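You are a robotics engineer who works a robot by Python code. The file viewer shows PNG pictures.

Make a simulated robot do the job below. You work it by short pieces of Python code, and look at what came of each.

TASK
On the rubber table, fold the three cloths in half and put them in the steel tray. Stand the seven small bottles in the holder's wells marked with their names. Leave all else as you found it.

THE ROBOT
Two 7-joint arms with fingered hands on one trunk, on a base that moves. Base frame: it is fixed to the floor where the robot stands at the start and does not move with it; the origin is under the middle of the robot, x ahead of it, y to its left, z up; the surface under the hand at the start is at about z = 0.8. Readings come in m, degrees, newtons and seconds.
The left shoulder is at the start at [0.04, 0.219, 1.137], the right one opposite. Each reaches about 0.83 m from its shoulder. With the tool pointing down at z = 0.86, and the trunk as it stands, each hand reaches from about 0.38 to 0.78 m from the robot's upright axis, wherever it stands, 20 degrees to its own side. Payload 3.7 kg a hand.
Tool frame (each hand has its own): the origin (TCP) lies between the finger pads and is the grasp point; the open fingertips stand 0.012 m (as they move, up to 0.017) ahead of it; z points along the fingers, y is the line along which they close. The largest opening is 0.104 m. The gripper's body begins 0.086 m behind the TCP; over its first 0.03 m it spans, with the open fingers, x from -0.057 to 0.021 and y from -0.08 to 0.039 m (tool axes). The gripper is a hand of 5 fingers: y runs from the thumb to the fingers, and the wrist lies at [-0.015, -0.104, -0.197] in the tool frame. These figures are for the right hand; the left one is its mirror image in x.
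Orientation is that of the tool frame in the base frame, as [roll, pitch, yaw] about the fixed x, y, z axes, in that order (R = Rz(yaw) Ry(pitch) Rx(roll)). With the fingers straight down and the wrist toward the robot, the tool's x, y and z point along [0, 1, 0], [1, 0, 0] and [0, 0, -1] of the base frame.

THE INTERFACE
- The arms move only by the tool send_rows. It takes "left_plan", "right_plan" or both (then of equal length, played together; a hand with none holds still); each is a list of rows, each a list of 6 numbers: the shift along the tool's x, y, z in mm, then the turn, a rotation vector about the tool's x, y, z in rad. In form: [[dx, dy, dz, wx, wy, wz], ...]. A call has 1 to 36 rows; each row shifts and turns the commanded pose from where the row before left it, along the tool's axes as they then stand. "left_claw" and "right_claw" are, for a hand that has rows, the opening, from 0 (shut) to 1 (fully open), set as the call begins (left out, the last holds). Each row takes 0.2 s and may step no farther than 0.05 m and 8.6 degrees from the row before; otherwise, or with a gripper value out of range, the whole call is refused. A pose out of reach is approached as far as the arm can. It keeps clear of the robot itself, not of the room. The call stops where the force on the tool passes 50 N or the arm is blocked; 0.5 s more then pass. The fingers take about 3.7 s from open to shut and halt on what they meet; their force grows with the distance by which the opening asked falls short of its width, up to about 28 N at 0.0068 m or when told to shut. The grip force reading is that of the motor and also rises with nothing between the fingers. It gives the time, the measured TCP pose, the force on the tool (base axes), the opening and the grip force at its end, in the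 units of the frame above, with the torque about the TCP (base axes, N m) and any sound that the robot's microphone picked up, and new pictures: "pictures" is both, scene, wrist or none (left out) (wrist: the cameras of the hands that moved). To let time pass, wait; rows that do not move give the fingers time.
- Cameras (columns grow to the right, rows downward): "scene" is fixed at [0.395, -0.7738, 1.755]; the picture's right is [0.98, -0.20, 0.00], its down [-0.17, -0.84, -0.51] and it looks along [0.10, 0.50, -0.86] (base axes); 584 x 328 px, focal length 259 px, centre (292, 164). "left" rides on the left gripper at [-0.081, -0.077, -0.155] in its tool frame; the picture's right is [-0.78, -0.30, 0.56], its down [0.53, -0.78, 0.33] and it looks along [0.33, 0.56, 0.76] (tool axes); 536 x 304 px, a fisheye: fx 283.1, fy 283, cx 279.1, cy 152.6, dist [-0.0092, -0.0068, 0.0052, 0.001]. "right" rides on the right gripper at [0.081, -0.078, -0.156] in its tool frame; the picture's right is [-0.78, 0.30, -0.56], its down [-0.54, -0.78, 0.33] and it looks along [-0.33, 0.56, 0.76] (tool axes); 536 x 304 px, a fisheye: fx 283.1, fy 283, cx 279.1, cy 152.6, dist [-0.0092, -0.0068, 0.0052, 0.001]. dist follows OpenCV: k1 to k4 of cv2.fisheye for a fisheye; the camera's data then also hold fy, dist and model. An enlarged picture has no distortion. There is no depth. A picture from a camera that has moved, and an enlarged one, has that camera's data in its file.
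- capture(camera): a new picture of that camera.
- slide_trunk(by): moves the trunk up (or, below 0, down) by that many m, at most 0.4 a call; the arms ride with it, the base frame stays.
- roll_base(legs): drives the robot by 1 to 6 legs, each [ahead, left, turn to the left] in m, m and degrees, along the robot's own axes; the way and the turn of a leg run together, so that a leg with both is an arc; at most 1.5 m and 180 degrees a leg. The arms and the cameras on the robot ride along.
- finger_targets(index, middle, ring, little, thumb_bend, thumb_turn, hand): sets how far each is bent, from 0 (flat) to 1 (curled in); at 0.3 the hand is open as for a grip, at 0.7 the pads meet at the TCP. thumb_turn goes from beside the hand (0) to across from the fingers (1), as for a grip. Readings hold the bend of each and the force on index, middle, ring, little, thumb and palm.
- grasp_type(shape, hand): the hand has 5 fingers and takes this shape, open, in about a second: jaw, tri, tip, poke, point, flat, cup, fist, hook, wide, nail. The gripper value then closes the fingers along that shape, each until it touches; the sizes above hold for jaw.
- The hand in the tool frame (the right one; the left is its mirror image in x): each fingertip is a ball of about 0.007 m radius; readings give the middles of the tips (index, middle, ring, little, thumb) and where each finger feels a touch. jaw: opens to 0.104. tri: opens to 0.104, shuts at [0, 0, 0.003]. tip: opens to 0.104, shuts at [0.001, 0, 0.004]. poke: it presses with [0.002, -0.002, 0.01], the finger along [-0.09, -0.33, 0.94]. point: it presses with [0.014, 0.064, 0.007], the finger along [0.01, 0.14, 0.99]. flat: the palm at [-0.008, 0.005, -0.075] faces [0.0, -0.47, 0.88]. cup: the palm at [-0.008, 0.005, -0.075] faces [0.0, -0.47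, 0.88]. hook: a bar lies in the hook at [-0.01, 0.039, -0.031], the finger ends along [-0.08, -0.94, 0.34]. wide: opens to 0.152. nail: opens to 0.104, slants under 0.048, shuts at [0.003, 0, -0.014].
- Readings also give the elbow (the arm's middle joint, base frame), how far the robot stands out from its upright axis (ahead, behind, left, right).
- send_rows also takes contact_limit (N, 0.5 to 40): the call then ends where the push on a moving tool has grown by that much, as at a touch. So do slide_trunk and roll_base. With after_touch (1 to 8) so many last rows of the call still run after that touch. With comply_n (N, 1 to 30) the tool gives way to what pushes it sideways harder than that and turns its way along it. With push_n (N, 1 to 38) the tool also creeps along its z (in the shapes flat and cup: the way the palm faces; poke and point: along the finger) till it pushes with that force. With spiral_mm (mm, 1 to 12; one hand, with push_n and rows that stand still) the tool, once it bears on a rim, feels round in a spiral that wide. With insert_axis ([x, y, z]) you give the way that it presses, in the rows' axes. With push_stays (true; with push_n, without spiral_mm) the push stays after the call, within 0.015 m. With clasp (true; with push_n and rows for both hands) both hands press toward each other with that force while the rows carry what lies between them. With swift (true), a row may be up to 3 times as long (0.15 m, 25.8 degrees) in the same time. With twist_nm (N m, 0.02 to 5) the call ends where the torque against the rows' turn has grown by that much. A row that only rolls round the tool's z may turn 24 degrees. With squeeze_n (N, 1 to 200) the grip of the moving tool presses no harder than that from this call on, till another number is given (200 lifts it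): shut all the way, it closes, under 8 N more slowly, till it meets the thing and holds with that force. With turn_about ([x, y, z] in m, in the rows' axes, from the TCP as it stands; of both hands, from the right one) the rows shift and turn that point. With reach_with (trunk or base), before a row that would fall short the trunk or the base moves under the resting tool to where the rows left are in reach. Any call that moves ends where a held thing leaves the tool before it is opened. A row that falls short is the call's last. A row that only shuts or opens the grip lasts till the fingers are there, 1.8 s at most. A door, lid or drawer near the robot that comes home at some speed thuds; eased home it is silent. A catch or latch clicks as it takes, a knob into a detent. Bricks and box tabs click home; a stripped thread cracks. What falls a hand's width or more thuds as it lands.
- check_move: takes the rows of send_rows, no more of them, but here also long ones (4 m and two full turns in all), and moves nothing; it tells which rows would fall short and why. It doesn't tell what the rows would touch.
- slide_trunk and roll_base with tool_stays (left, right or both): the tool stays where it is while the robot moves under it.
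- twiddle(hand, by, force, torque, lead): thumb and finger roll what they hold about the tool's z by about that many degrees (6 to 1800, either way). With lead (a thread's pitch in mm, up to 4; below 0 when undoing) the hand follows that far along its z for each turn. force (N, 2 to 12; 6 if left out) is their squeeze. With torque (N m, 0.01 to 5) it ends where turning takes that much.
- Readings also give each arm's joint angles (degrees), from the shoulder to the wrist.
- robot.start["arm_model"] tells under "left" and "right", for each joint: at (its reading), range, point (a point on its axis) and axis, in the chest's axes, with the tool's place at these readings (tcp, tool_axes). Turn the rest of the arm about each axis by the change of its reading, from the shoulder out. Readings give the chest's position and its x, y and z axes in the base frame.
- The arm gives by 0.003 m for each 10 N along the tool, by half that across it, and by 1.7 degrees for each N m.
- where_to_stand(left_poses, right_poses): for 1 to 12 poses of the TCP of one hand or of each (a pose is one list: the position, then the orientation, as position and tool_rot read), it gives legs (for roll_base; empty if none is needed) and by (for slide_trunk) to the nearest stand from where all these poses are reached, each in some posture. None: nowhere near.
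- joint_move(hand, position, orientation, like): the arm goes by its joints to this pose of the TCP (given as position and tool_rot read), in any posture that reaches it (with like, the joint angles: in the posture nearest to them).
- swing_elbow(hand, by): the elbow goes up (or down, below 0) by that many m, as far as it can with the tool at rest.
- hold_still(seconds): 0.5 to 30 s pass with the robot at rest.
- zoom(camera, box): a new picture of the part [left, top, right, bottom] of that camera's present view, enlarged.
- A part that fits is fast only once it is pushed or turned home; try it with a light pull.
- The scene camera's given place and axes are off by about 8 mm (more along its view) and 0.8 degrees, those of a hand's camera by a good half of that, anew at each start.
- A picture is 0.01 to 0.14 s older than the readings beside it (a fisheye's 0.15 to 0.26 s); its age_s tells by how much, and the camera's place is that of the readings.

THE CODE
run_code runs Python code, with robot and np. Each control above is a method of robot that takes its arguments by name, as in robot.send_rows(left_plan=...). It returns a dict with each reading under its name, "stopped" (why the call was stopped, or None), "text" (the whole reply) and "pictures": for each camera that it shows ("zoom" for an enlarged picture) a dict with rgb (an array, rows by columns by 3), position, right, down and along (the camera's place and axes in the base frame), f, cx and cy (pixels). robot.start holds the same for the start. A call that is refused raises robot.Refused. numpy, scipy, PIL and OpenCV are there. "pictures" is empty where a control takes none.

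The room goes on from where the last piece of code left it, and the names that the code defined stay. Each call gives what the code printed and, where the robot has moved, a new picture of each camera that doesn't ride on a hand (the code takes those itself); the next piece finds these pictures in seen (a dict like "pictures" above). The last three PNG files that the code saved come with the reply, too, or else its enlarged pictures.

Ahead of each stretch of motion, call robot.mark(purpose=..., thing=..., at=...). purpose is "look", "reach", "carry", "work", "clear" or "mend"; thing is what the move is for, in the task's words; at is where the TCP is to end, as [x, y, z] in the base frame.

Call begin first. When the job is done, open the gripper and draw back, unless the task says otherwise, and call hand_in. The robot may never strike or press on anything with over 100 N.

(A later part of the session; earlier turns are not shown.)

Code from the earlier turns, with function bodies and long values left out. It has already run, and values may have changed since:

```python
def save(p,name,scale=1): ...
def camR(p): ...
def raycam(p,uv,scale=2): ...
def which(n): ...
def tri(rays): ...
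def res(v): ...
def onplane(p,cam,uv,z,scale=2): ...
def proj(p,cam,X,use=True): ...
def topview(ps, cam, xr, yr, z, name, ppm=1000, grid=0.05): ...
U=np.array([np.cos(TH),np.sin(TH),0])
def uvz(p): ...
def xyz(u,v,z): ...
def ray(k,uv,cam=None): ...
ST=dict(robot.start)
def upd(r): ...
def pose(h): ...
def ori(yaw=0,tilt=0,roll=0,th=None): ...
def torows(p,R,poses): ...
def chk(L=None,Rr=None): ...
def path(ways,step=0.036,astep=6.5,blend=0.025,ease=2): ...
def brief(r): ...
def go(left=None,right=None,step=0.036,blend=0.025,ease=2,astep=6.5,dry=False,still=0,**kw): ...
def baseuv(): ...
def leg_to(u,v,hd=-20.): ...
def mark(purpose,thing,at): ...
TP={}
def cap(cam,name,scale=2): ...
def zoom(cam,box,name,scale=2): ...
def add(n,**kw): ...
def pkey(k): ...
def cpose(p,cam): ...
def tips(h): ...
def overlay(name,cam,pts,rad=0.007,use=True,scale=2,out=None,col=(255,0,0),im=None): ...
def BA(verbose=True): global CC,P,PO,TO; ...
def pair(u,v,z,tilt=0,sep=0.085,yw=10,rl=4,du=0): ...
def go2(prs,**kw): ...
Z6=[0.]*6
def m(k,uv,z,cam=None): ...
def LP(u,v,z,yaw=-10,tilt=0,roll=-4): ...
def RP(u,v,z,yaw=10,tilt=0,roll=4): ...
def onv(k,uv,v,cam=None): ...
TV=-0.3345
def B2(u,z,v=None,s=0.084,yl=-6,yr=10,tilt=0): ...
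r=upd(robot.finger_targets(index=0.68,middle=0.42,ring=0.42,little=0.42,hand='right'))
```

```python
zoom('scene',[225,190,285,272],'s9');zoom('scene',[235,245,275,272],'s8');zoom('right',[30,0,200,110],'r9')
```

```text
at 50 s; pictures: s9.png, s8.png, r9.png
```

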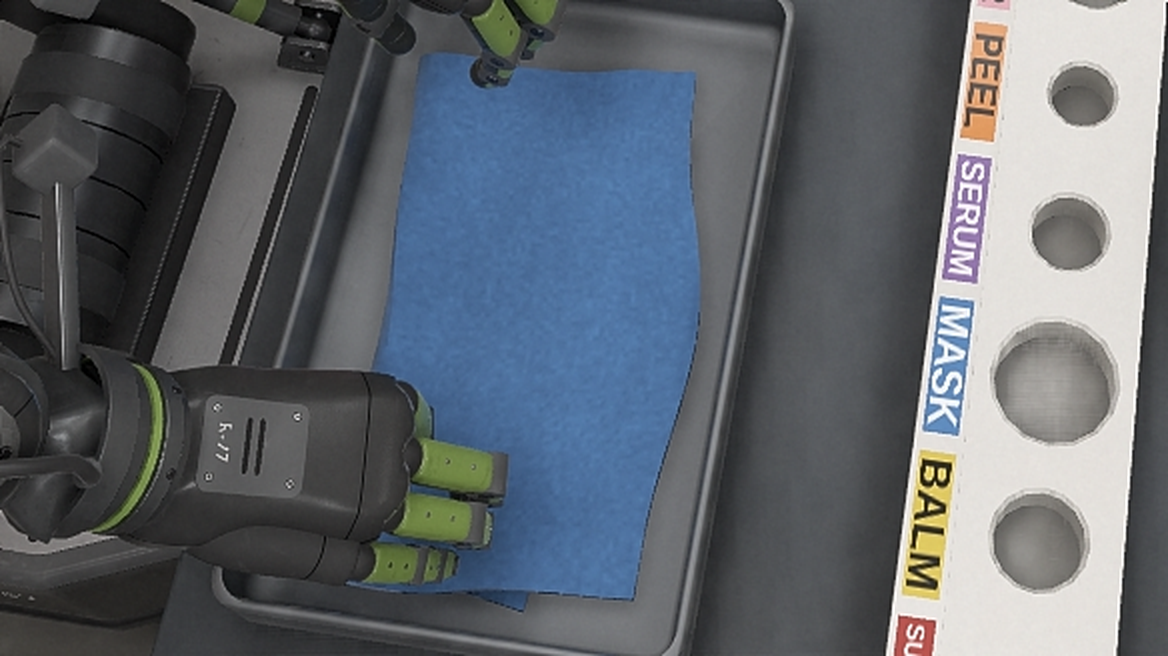

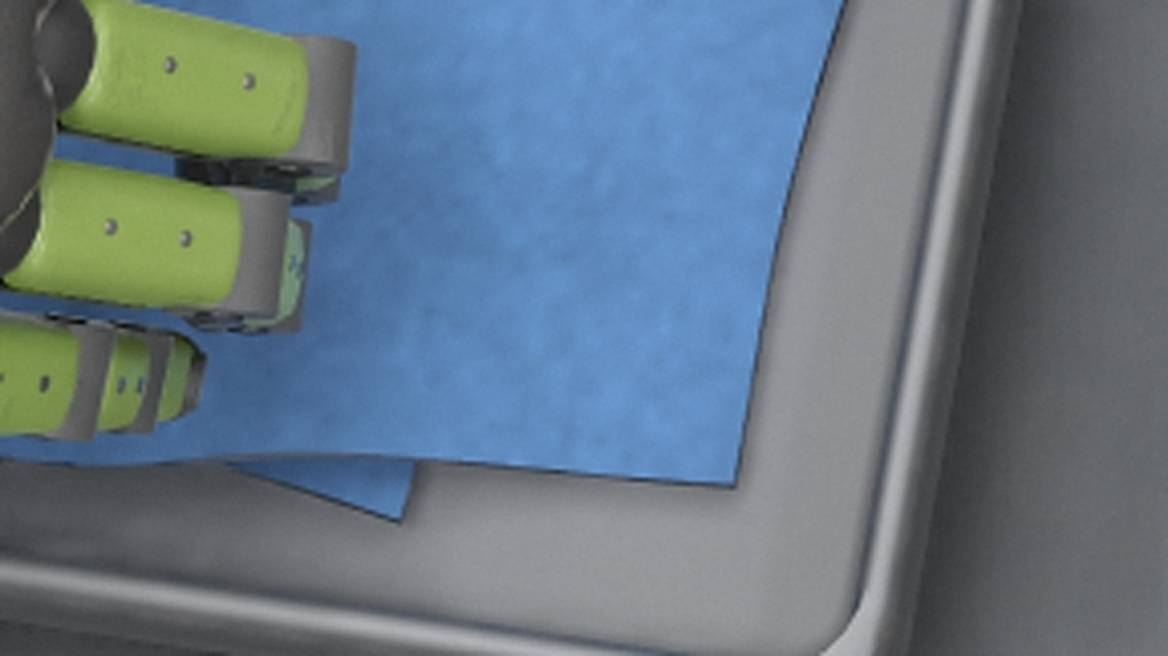

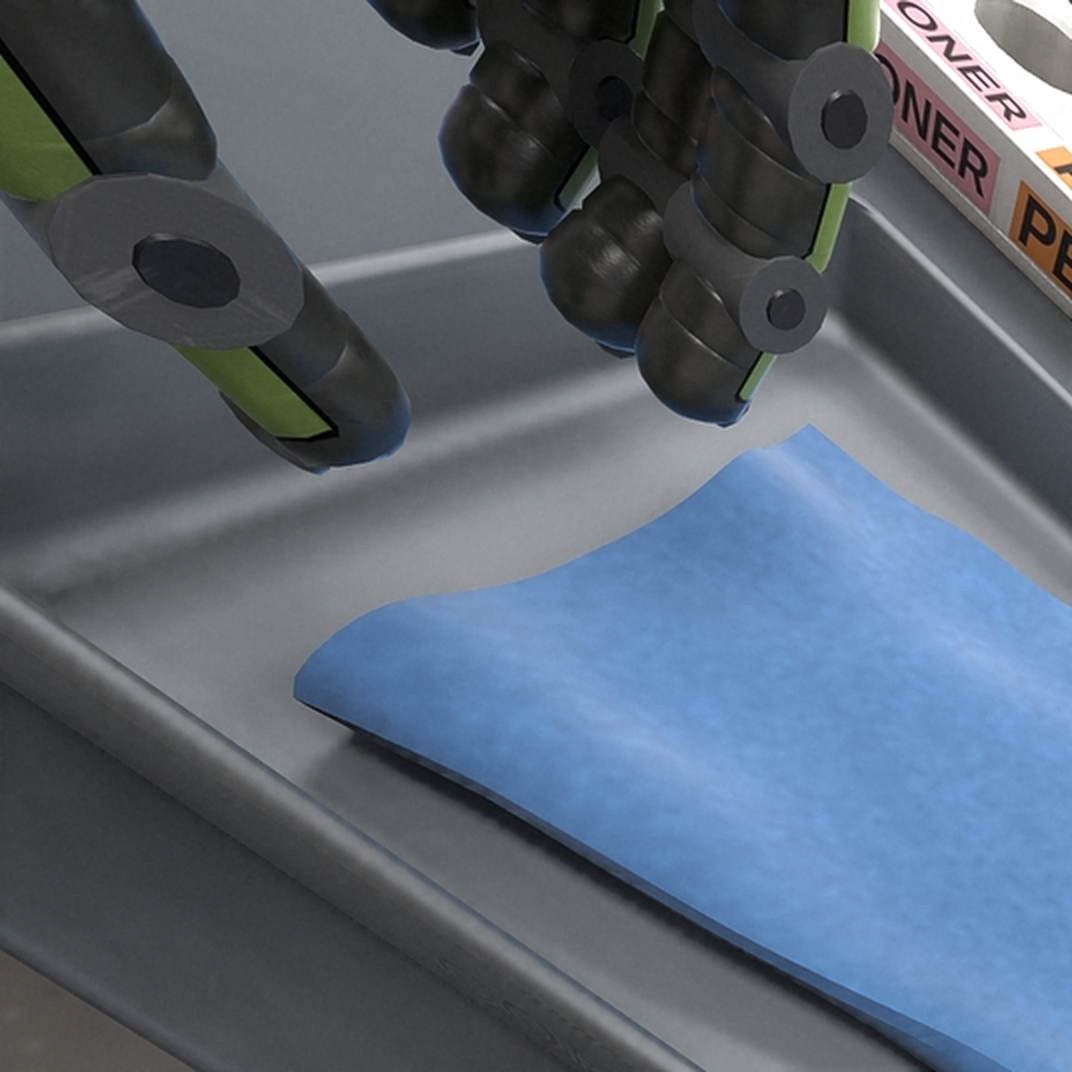

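```python
for n,uv,z in [('topR',(634,600),.802),('botR',(524,611),.802),('topL',(694,72),.802),('stepL',(615,72),.81),('foldL',(422,56),.815),('foldM',(385,330),.812),('topM',(700,300),.802),('foldR',(345,585),.812)]: print(n,m('s9',uv,z,'scene'))
print(m('r9',(755,447),0.812),m('r9',(808,425),0.803),m('r9',(293,697),0.815),uvz(tri([ray('r9',(808,425)),ray('s9',(694,72),'scene')])))
```

```text
topR [ 0.513  -0.4577  0.802 ]
botR [ 0.4672 -0.4695  0.802 ]
topL [ 0.4896 -0.2128  0.802 ]
stepL [ 0.4527 -0.2221  0.81  ]
foldL [ 0.3591 -0.2307  0.815 ]
foldM [ 0.3774 -0.3631  0.812 ]
topM [ 0.5151 -0.3241  0.802 ]
foldR [ 0.3907 -0.4725  0.812 ]
[ 0.464  -0.2099  0.812 ] [ 0.4895 -0.2023  0.803 ] [ 0.352  -0.2241  0.815 ] [ 0.48813875 -0.20881752  0.80414503]
at 50 s; pictures: none, as the robot has not moved
```

```python
mark('mend','blue cloth',xyz(0.405,TV,0.825))
r=go(left=[LP(0.42,TV+0.08,0.85,-6),LP(0.425,TV+0.08,0.833,-6)],right=[RP(0.43,TV-0.08,0.853),RP(0.44,TV-0.08,0.832)],step=0.018,blend=0.008,left_claw=0.08,right_claw=0.08)
def slide(h,d,n):
    p,R=pose(h);return [list(map(float,np.r_[R.T@d/n*1000,0,0,0]))]*n
r=upd(robot.send_rows(left_plan=[Z6]*4+slide('left',-0.009*U,4),right_plan=[Z6]*4+slide('right',-0.018*U,4),push_n=3));print(brief(r))
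zoom('scene',[225,190,285,272],'s9');zoom('scene',[235,245,275,272],'s8');cap('right','Ra')
```

```text
t=51.8 stopped=None
 left uvz=[ 0.4274 -0.2555  0.8337] rot=[179.9, 3.8, 64.1] F(uvz)=[-0.1 -0.3  0.3] w=0.0062 g=0.1 ff=[0.1, 0.0, 0.0, 0.1, 0.0, 0.0]
 right uvz=[ 0.4369 -0.4161  0.8306] rot=[179.9, -4.1, 79.5] F(uvz)=[-0.   0.1 -0.1] w=0.0095 g=0.1 ff=[0.1, 0.1, 0.0, 0.1, 0.0, 0.1]
t=53.9 stopped=None
 left uvz=[ 0.4191 -0.2553  0.8265] rot=[179.9, 3.8, 64.1] F(uvz)=[ 0.7 -0.5  1.8] w=0.0062 g=0.0 ff=[0.0, 0.0, 0.0, 0.1, 0.1, 0.1]
 right uvz=[ 0.4187 -0.4153  0.8229] rot=[179.7, -4.1, 79.5] F(uvz)=[0.5 0.1 3.4] w=0.0092 g=0.0 ff=[0.0, 0.0, 0.1, 0.0, 0.0, 0.0]
at 54 s; pictures: scene, s9.png, s8.png, Ra.png
```

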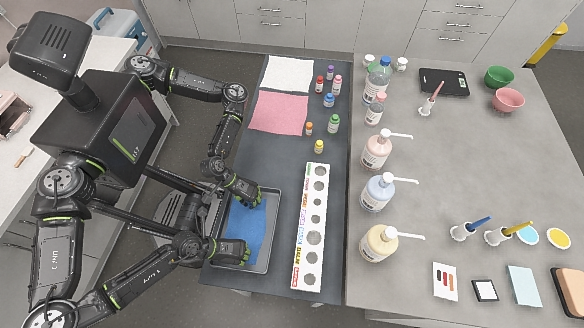

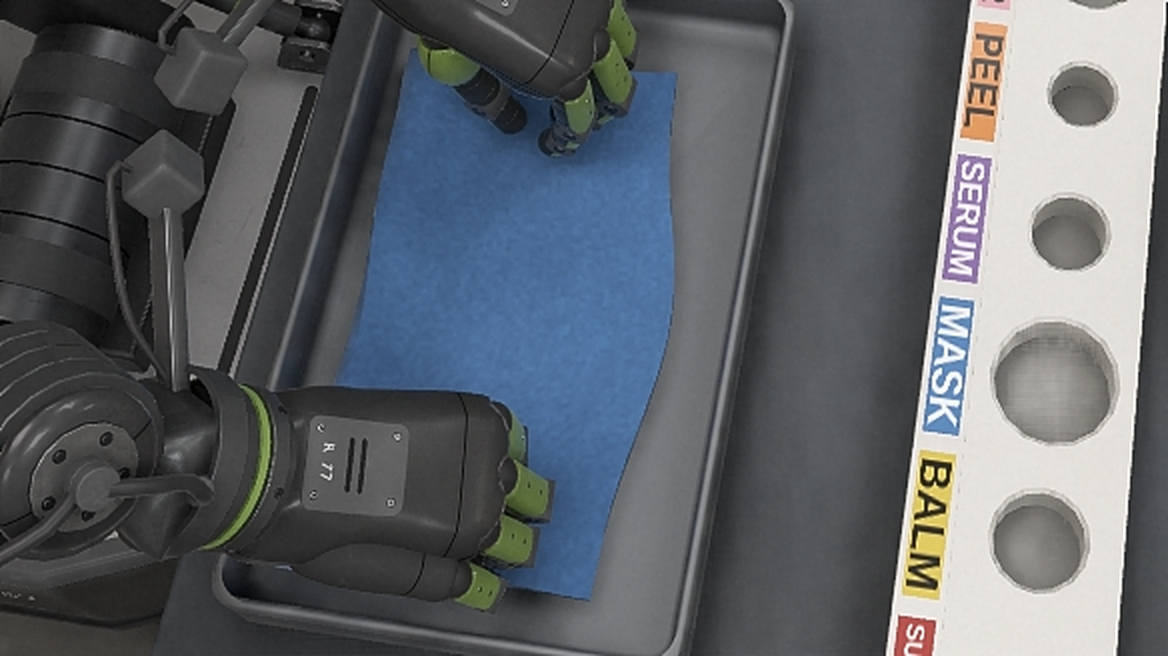

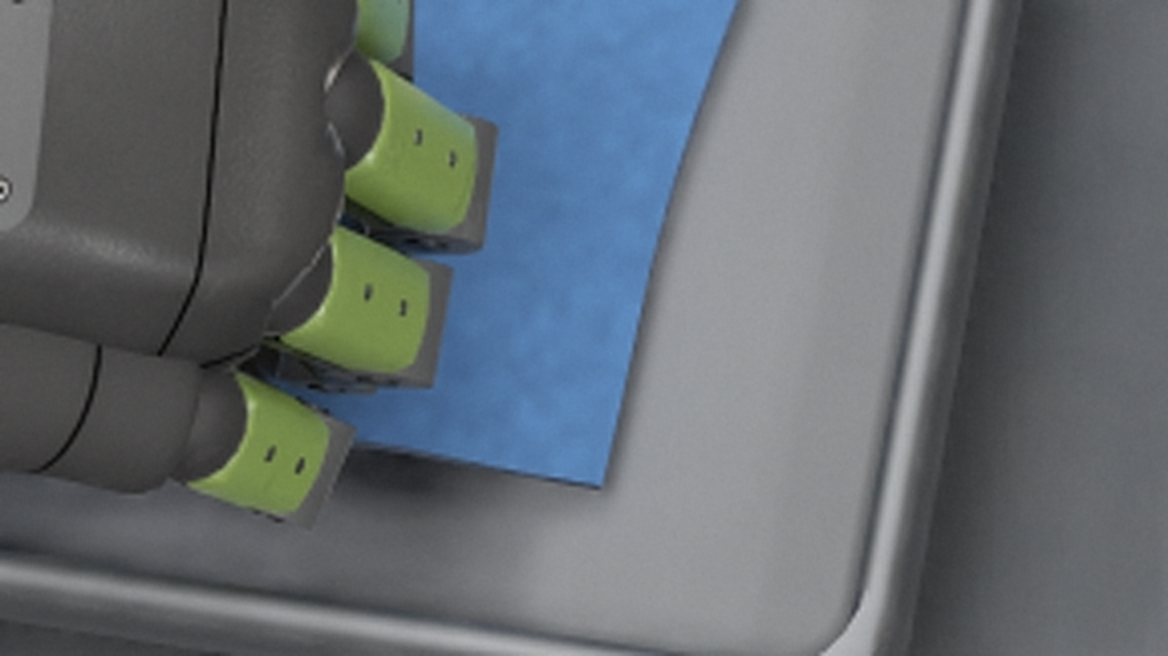

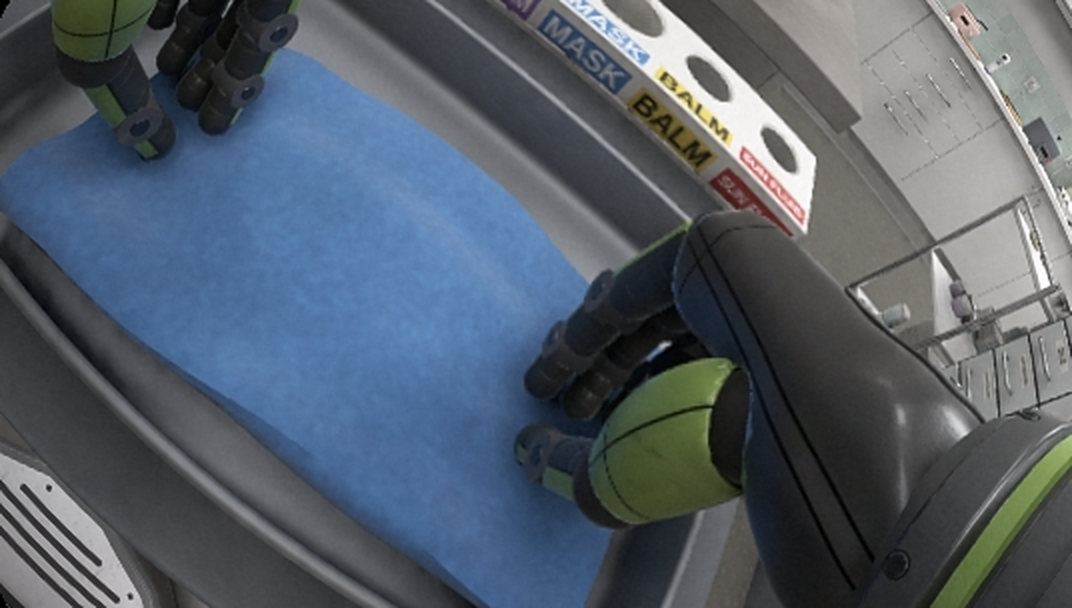

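```python
mark('mend','blue cloth',xyz(0.46,TV,0.825))
r=upd(robot.send_rows(left_plan=slide('left',0.043*U,7),right_plan=slide('right',0.036*U,7),push_n=3));print(brief(r))
zoom('scene',[225,190,285,272],'s9');cap('left','La');cap('right','Ra')
```

```text
t=55.9 stopped=None
 left uvz=[ 0.4626 -0.2564  0.8253] rot=[179.8, 3.8, 64.1] F(uvz)=[-0.7  0.3  4. ] w=0.0081 g=0.1 ff=[0.0, 0.0, 0.0, 0.1, 0.1, 0.0]
 right uvz=[ 0.4545 -0.4149  0.8227] rot=[179.7, -4.1, 79.5] F(uvz)=[-0.6 -0.1  2.6] w=0.0097 g=0.1 ff=[0.0, 0.0, 0.0, 0.1, 0.1, 0.0]
at 56 s; pictures: scene, s9.png, La.png, Ra.png
```

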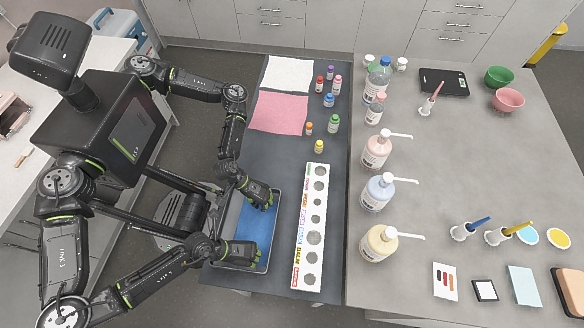

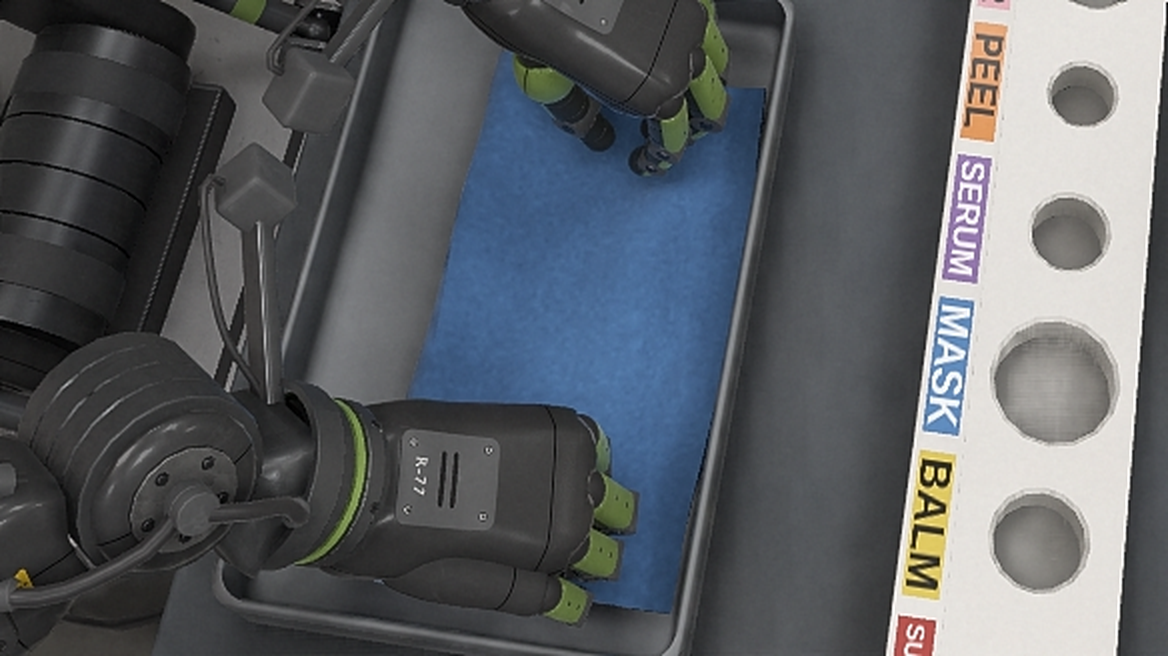

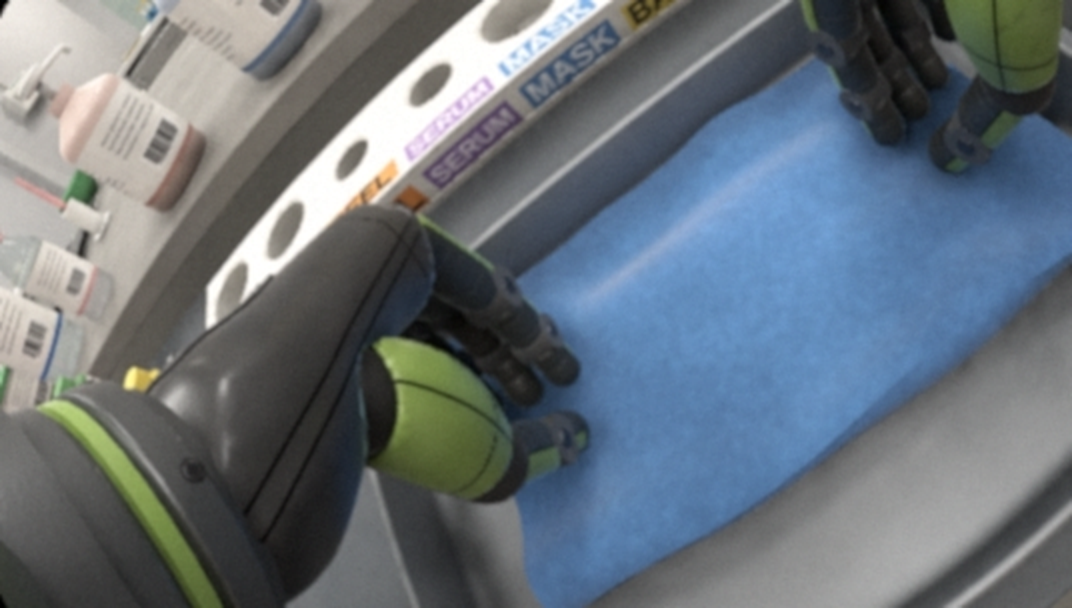

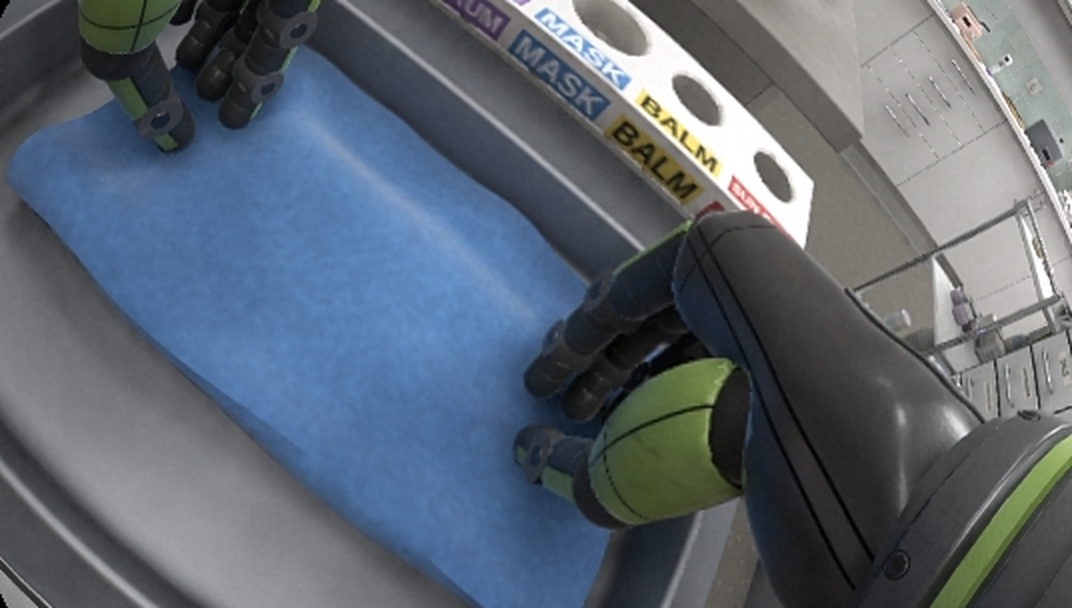

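```python
for n,uv,z in [('foldL',(498,58),.815),('foldM',(440,300),.812),('foldM2',(412,395),.812)]: print(n,m('s9',uv,z,'scene'))
print(m('Ra',(8,175),.815),m('Ra',(300,470),.81),m('Ra',(460,598),.81),m('La',(1060,268),.81))
r=go(left=[LP(0.455,TV+0.08,0.846,-6),LP(0.408,TV+0.08,0.848,-6),LP(0.406,TV+0.08,0.832,-6)],right=[RP(0.453,TV-0.08,0.846),RP(0.403,TV-0.08,0.848),RP(0.401,TV-0.08,0.831)],step=0.018,blend=0.005)
r=upd(robot.send_rows(left_plan=[Z6]*3+slide('left',0.022*U,7),right_plan=[Z6]*3+slide('right',0.036*U,7),push_n=3));print(brief(r))
zoom('scene',[225,190,285,272],'s9');cap('left','La');cap('right','Ra')
```

```text
foldL [ 0.3958 -0.2259  0.815 ]
foldM [ 0.3985 -0.3457  0.812 ]
foldM2 [ 0.3974 -0.3897  0.812 ]
[ 0.3922 -0.2158  0.815 ] [ 0.3935 -0.3597  0.81  ] [ 0.3887 -0.4227  0.81  ] [ 0.3961 -0.4229  0.81  ]
t=57.9 stopped=None
 left uvz=[ 0.4078 -0.255   0.831 ] rot=[179.9, 4.3, 63.7] F(uvz)=[-0.1 -0.4  0.2] w=0.0062 g=0.1 ff=[0.0, 0.1, 0.1, 0.0, 0.0, 0.1]
 right uvz=[ 0.3979 -0.4154  0.8298] rot=[-179.9, -4.3, 80.4] F(uvz)=[-0.1 -0.   0.5] w=0.0092 g=0.2 ff=[0.0, 0.0, 0.1, 0.0, 0.0, 0.1]
t=60.4 stopped=None
 left uvz=[ 0.4293 -0.2558  0.8251] rot=[179.9, 4.3, 63.6] F(uvz)=[-0.9 -0.4  2.7] w=0.0081 g=0.2 ff=[0.0, 0.0, 0.0, 0.1, 0.1, 0.0]
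 right uvz=[ 0.4341 -0.4141  0.823 ] rot=[-179.9, -4.3, 80.4] F(uvz)=[-0.6  0.2  1.6] w=0.0097 g=0.1 ff=[0.1, 0.2, 0.0, 0.1, 0.1, 0.1]
at 60 s; pictures: scene, s9.png, La.png, Ra.png
```

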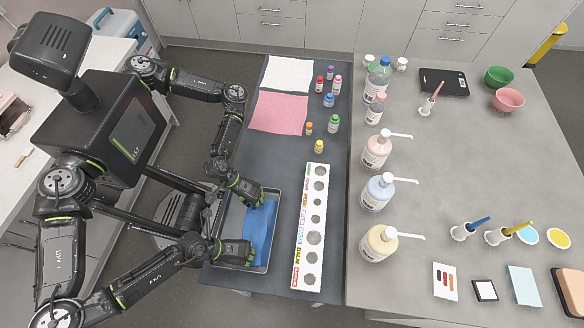

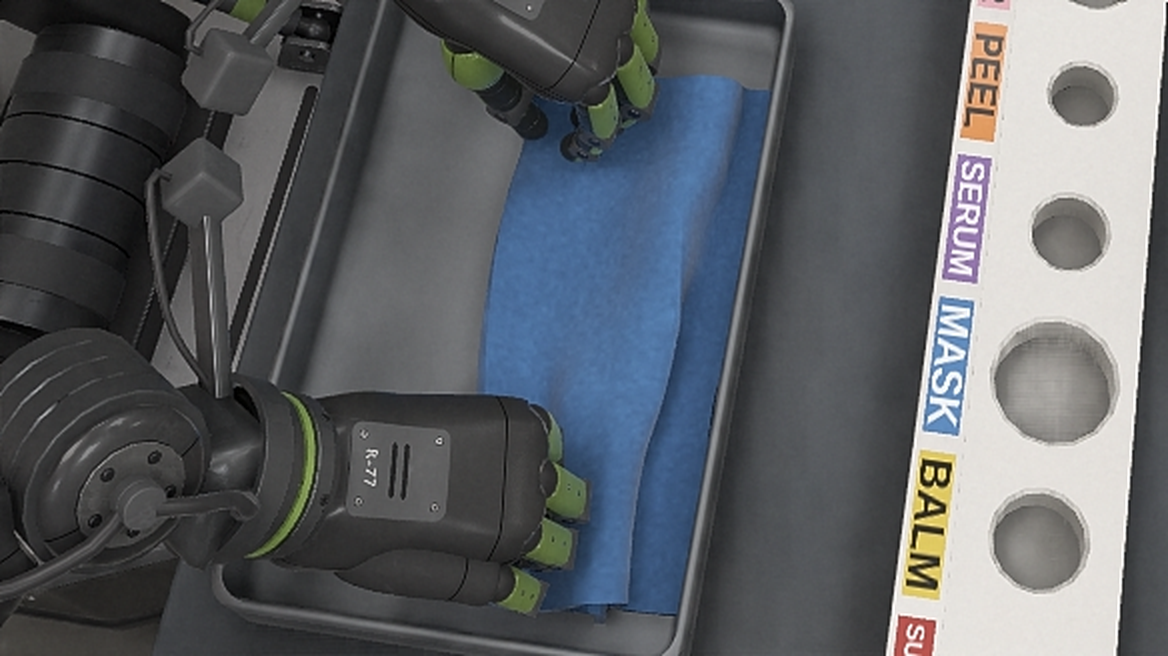

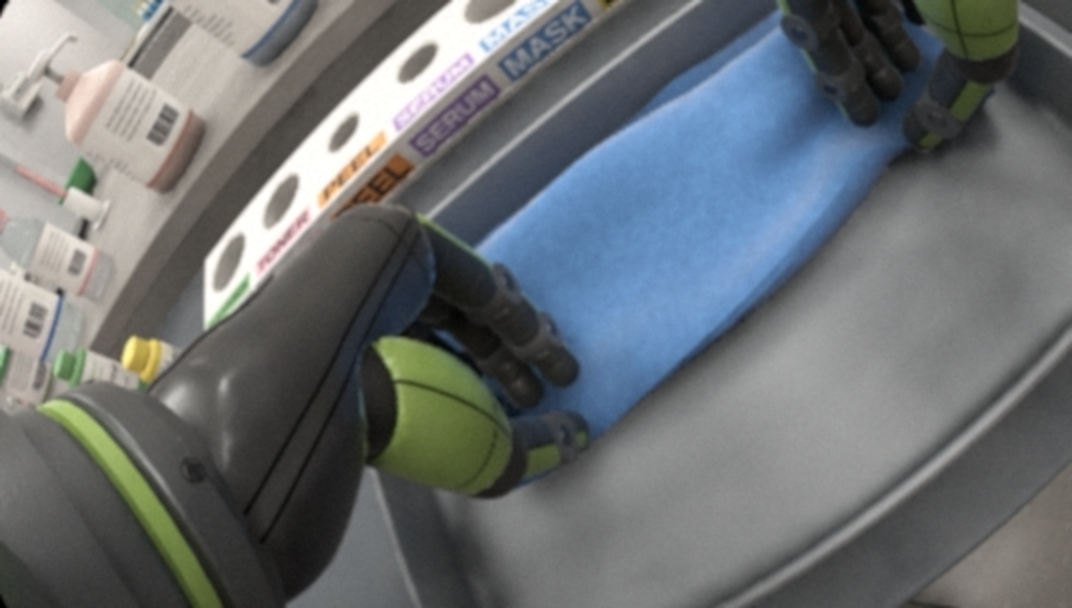

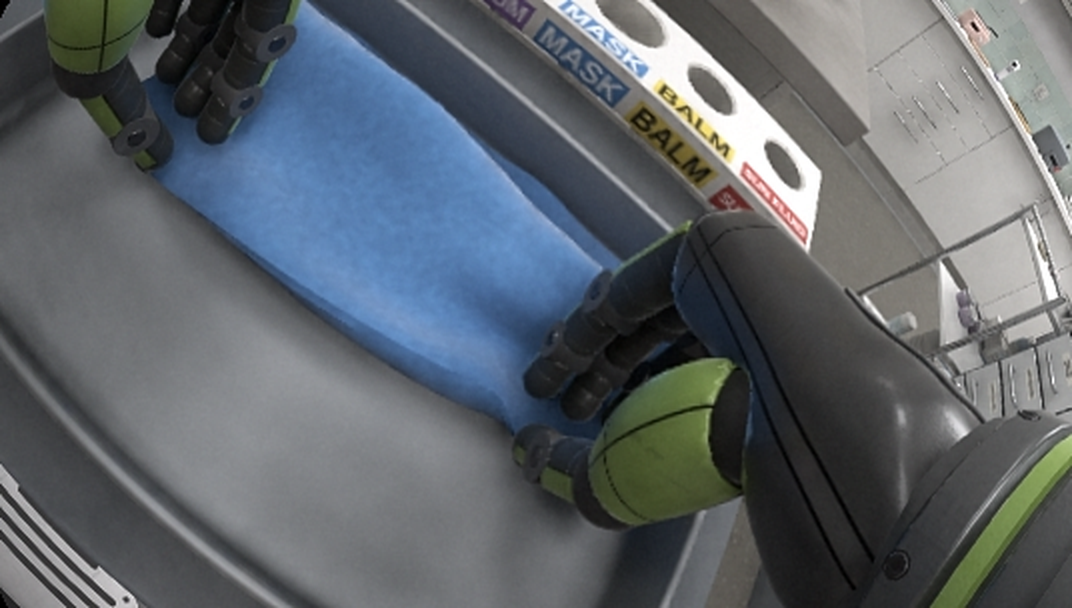

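```python
zoom('scene',[250,252,280,274],'s8')
for n,uv,z in [('botR',(605,621),.802),('ruckR',(627,603),.83),('topR',(670,613),.802)]: print(n,m('s9',uv,z,'scene'))
```

```text
botR [ 0.5026 -0.468   0.802 ]
ruckR [ 0.514  -0.4634  0.83  ]
topR [ 0.5295 -0.4605  0.802 ]
at 60 s; pictures: s8.png
```

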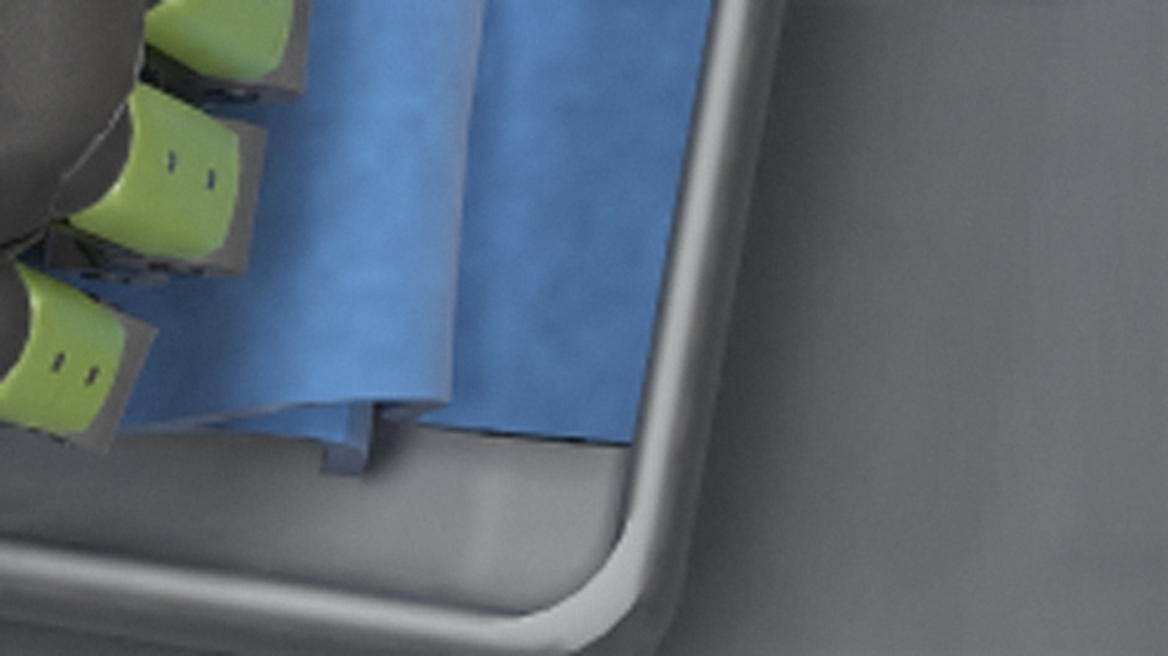

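```python
zoom('left',[380,0,536,100],'l9');zoom('right',[0,0,170,110],'r9')
print(ST['left_fingertips'],ST['right_fingertips'])
```

```text
[[-0.0053, 0.0114, 0.0043], [0.0113, 0.011, 0.0043], [0.0278, 0.0106, 0.0008], [0.0431, 0.0134, -0.0119], [0.0003, -0.0122, 0.0035]] [[0.0054, 0.0111, 0.0044], [-0.0113, 0.0104, 0.0042], [-0.0269, 0.0107, -0.0004], [-0.0433, 0.0137, -0.012], [-0.0008, -0.0125, 0.0031]]
at 60 s; pictures: l9.png, r9.png
```

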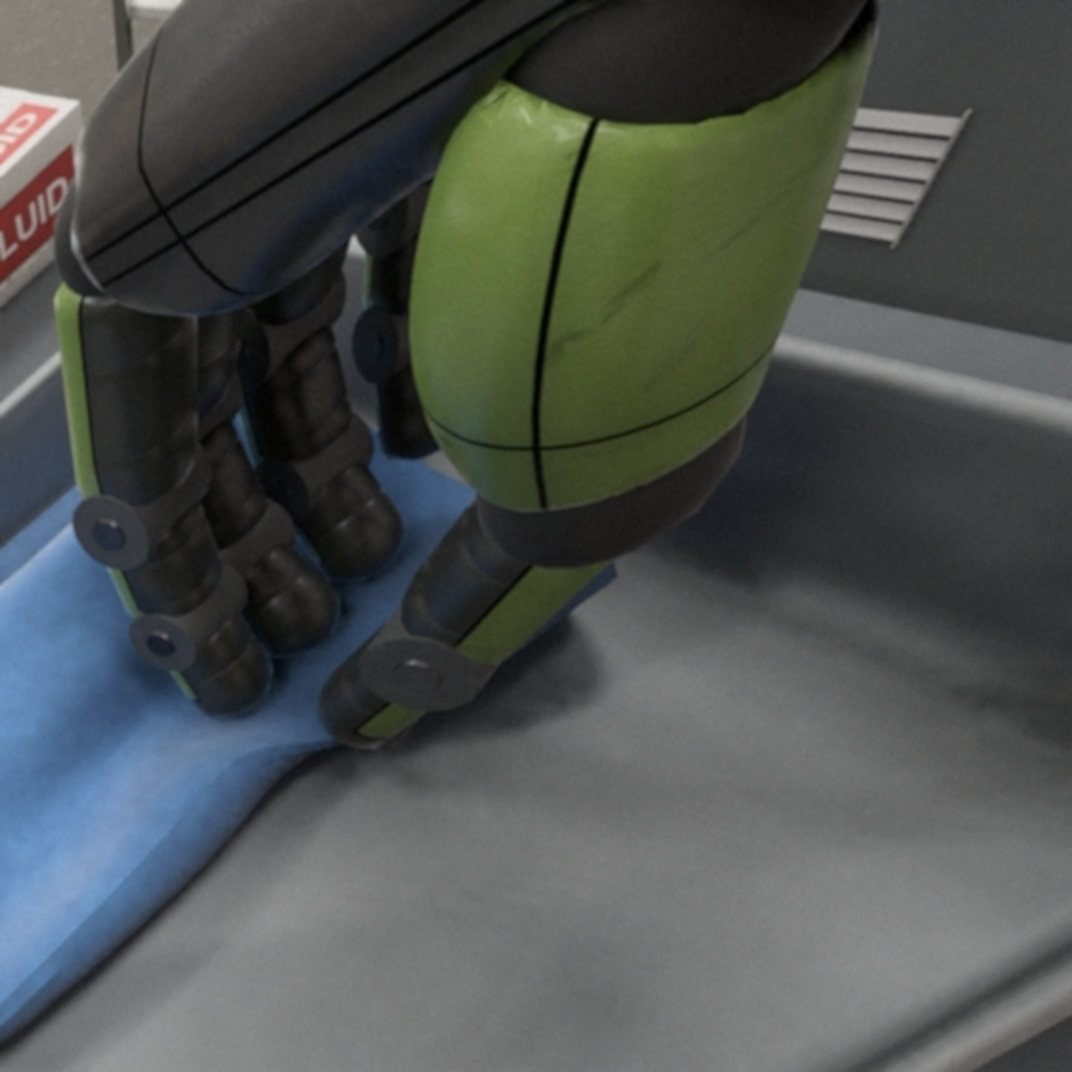

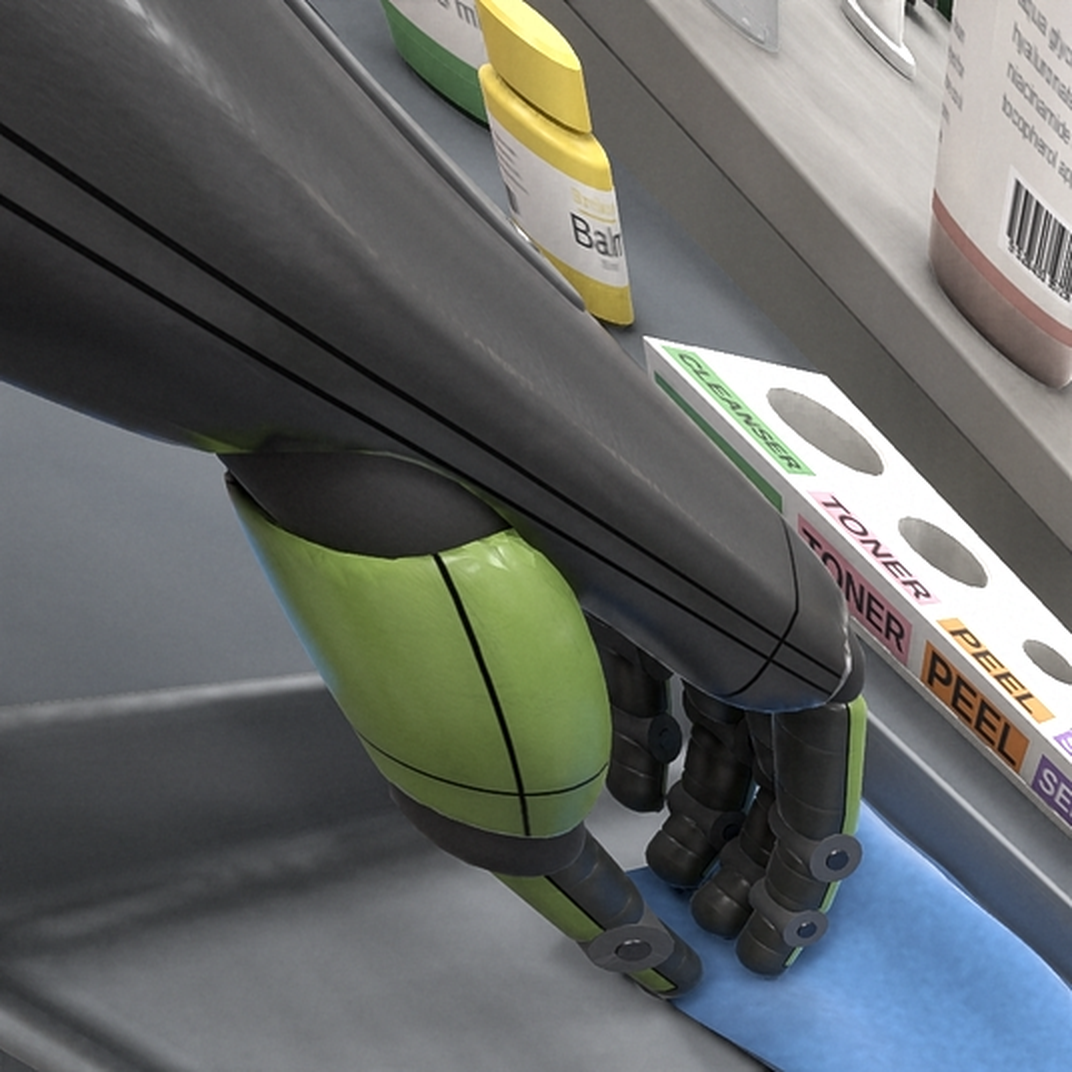

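```python
def intool(k,uv,h,x=0):
    o,d=ray(k,uv);p,R=pose(h);p=p+TO[h][:3];o=o+TO[which(k)][:3]*(k in TP);o=R.T@(o-p);d=R.T@d;return (o+d*(x-o[0])/d[0]).round(4)
print('thumb tip',intool('l9',(358,705),'right'))
for uv in [(375,748),(480,690),(600,570),(700,510),(745,430),(800,290),(875,30)]:print('thumb back',intool('l9',uv,'right'))
print('index tip',intool('l9',(232,678),'right',0.0054))
for uv in [(195,700),(135,640),(80,520),(58,295),(58,230)]:print('index back',intool('l9',uv,'right',0.012))
```

```text
thumb tip [ 0.     -0.0106  0.0036]
thumb back [ 0.     -0.0152  0.0122]
thumb back [ 0.     -0.0278 -0.0084]
thumb back [ 0.     -0.0359 -0.0334]
thumb back [ 0.     -0.0425 -0.0439]
thumb back [ 0.     -0.0427 -0.0536]
thumb back [ 0.     -0.0414 -0.0674]
thumb back [ 0.     -0.0379 -0.0867]
index tip [0.0054 0.0098 0.0015]
index back [0.012  0.0121 0.0021]
index back [ 0.012   0.0255 -0.0073]
index back [ 0.012   0.0365 -0.0307]
index back [ 0.012   0.0371 -0.0684]
index back [ 0.012  0.036 -0.077]
at 60 s; pictures: none, as the robot has not moved
```

```python
mark('mend','blue cloth',xyz(0.415,TV,0.85))
r=go(left=[LP(0.428,TV+0.08,0.845,-6,4),LP(0.415,TV+0.08,0.852,-6,13)],right=[RP(0.436,TV-0.08,0.845,10,4),RP(0.418,TV-0.08,0.852,10,13)],step=0.01,blend=0.005,left_claw=0.4,right_claw=0.4)
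zoom('scene',[225,190,285,272],'s9');cap('left','La');cap('right','Ra')
```

```text
t=62.3 stopped=None
 left uvz=[ 0.418  -0.2556  0.8518] rot=[167.0, 3.7, 63.4] F(uvz)=[0.8 0.3 0.2] w=0.0432 g=0.0 ff=[0.1, 0.0, 0.0, 0.1, 0.0, 0.0]
 right uvz=[ 0.4145 -0.4151  0.8506] rot=[167.1, -3.7, 80.8] F(uvz)=[ 0.1 -0.1  0.4] w=0.0424 g=0.0 ff=[0.0, 0.0, 0.0, 0.1, 0.1, 0.0]
at 62 s; pictures: scene, s9.png, La.png, Ra.png
```

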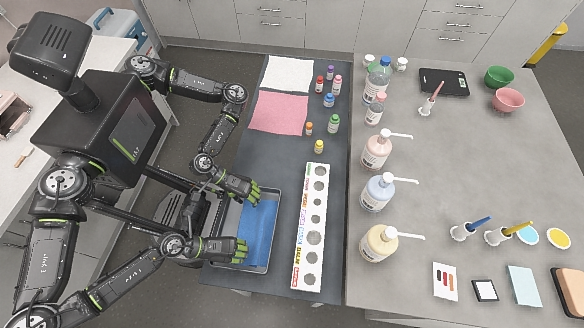

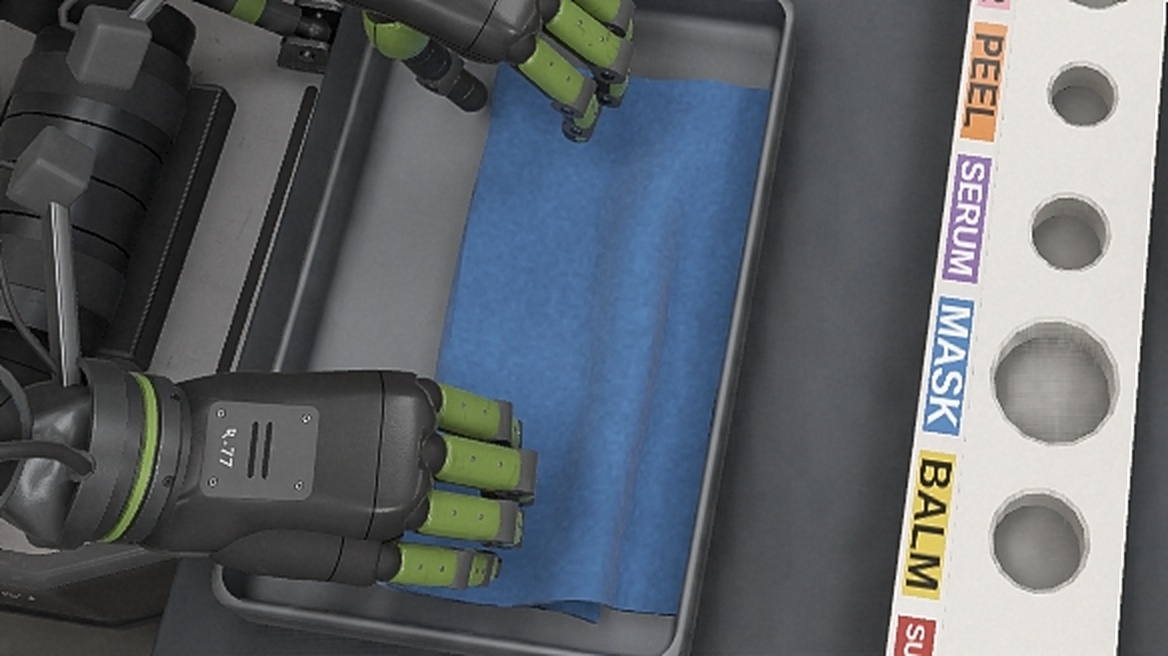

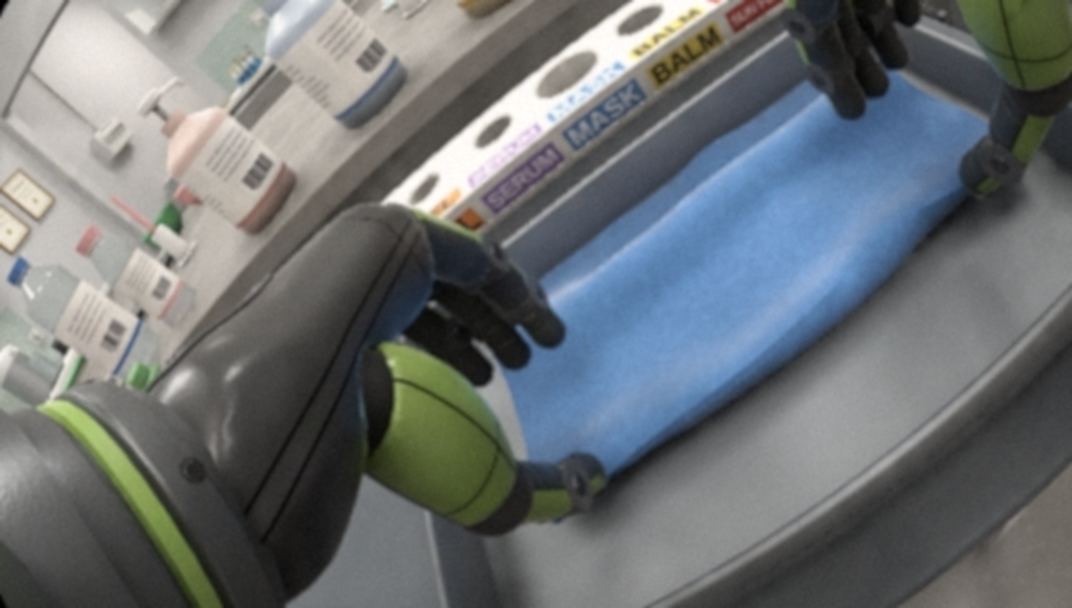

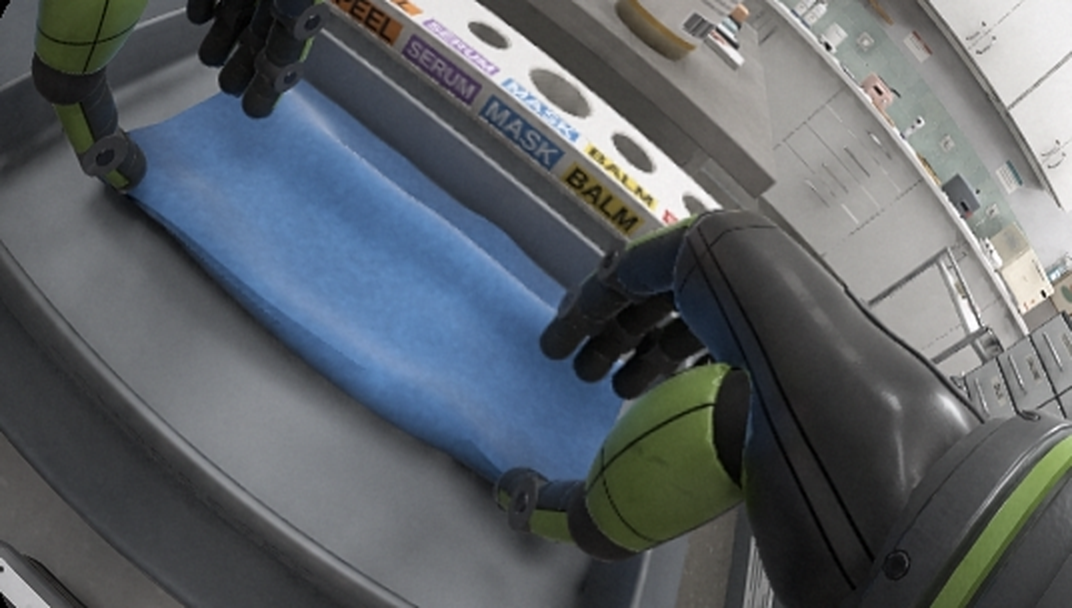

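```python
for n,uv,z in [('foldL',(497,68),.815),('fold2',(480,170),.812),('foldM',(447,310),.812),('foldR',(385,590),.812),('botR',(597,621),.802)]: print(n,m('s9',uv,z,'scene'))
print([m('Ra',uv,.81) for uv in [(160,225),(300,358),(440,452)]],[m('La',uv,.81) for uv in [(650,450),(800,352),(945,215)]])
for h in('left','right'):print([uvz(t+TO[h][:3]).round(4) for t in tips(h)])
```

```text
foldL [ 0.3967 -0.2311  0.815 ]
fold2 [ 0.4009 -0.282   0.812 ]
foldM [ 0.4029 -0.3498  0.812 ]
foldR [ 0.4082 -0.4718  0.812 ]
botR [ 0.4992 -0.4685  0.802 ]
[array([ 0.3991, -0.2568,  0.81  ]), array([ 0.3974, -0.3349,  0.81  ]), array([ 0.4024, -0.3962,  0.81  ])] [array([ 0.4064, -0.2683,  0.81  ]), array([ 0.4047, -0.3355,  0.81  ]), array([ 0.4124, -0.4175,  0.81  ])]
[array([ 0.4429, -0.2641,  0.8538]), array([ 0.4454, -0.2471,  0.8522]), array([ 0.446 , -0.2299,  0.8554]), array([ 0.4476, -0.213 ,  0.8671]), array([ 0.3883, -0.2522,  0.8419])]
[array([ 0.4443, -0.4032,  0.8559]), array([ 0.4476, -0.4202,  0.8524]), array([ 0.4506, -0.4375,  0.8559]), array([ 0.4533, -0.4514,  0.8676]), array([ 0.3911, -0.4187,  0.8425])]
at 62 s; pictures: none, as the robot has not moved
```

```python
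mark('mend','blue cloth',xyz(0.414,TV,0.82))
r=go(left=[LP(0.413,TV+0.08,0.824,-6,13)],right=[RP(0.417,TV-0.08,0.824,10,13)],step=0.012)
r=upd(robot.send_rows(left_plan=[Z6]*3,right_plan=[Z6]*3,push_n=4));print(brief(r))
for h in('left','right'):print([uvz(t+TO[h][:3]).round(4) for t in tips(h)])
r=upd(robot.send_rows(left_plan=[Z6]*2,right_plan=[Z6]*2,push_n=4,left_claw=0.14,right_claw=0.14,squeeze_n=16));print(brief(r))
for h in('left','right'):print([uvz(t+TO[h][:3]).round(4) for t in tips(h)])
zoom('left',[380,0,536,110],'l9');zoom('right',[0,10,170,120],'r9');zoom('scene',[225,190,285,272],'s9')
```

```text
t=63.6 stopped=None
 left uvz=[ 0.4148 -0.2555  0.8254] rot=[167.0, 3.8, 63.2] F(uvz)=[0.9 0.1 1.1] w=0.0432 g=0.0 ff=[0.0, 0.0, 0.0, 0.0, 0.4, 0.1]
 right uvz=[ 0.413  -0.4154  0.8232] rot=[167.1, -3.8, 80.8] F(uvz)=[-0.5 -0.5  3.7] w=0.0421 g=0.0 ff=[0.0, 0.1, 0.0, 0.1, 3.3, 0.0]
t=64.7 stopped=None
 left uvz=[ 0.4151 -0.2553  0.8254] rot=[167.2, 3.8, 63.2] F(uvz)=[0.6 0.3 4.1] w=0.0413 g=0.1 ff=[0.0, 0.0, 0.0, 0.0, 3.5, 0.1]
 right uvz=[ 0.4132 -0.4152  0.8237] rot=[166.8, -3.8, 80.8] F(uvz)=[-0.1 -0.3  4.4] w=0.0408 g=0.0 ff=[0.1, 0.0, 0.0, 0.0, 4.2, 0.0]
[array([ 0.4399, -0.2639,  0.8273]), array([ 0.4424, -0.247 ,  0.8257]), array([ 0.4431, -0.2297,  0.8288]), array([ 0.4449, -0.2128,  0.8405]), array([ 0.3861, -0.2511,  0.8155])]
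[array([ 0.443 , -0.4034,  0.8291]), array([ 0.4464, -0.4204,  0.8256]), array([ 0.4493, -0.4377,  0.8291]), array([ 0.452 , -0.4516,  0.8408]), array([ 0.3906, -0.4189,  0.8152])]
t=67.1 stopped=None
 left uvz=[ 0.4154 -0.2556  0.8232] rot=[166.9, 3.7, 63.2] F(uvz)=[ 0.9 -0.   3.4] w=0.0135 g=0.5 ff=[0.0, 0.1, 0.0, 0.1, 0.0, 0.1]
 right uvz=[ 0.4146 -0.4145  0.8192] rot=[166.5, -3.8, 80.8] F(uvz)=[-0.1 -0.4  3.9] w=0.0113 g=1.2 ff=[0.0, 0.1, 0.1, 0.0, 0.4, 0.1]
[array([ 0.4258, -0.2623,  0.8232]), array([ 0.4269, -0.2451,  0.8216]), array([ 0.4251, -0.2282,  0.8236]), array([ 0.425 , -0.2117,  0.8342]), array([ 0.403 , -0.2535,  0.8178])]
[array([ 0.4287, -0.4053,  0.8204]), array([ 0.4313, -0.4218,  0.8192]), array([ 0.4309, -0.4404,  0.8206]), array([ 0.4336, -0.4556,  0.8318]), array([ 0.4077, -0.4154,  0.8157])]
at 67 s; pictures: scene, l9.png, r9.png, s9.png
```

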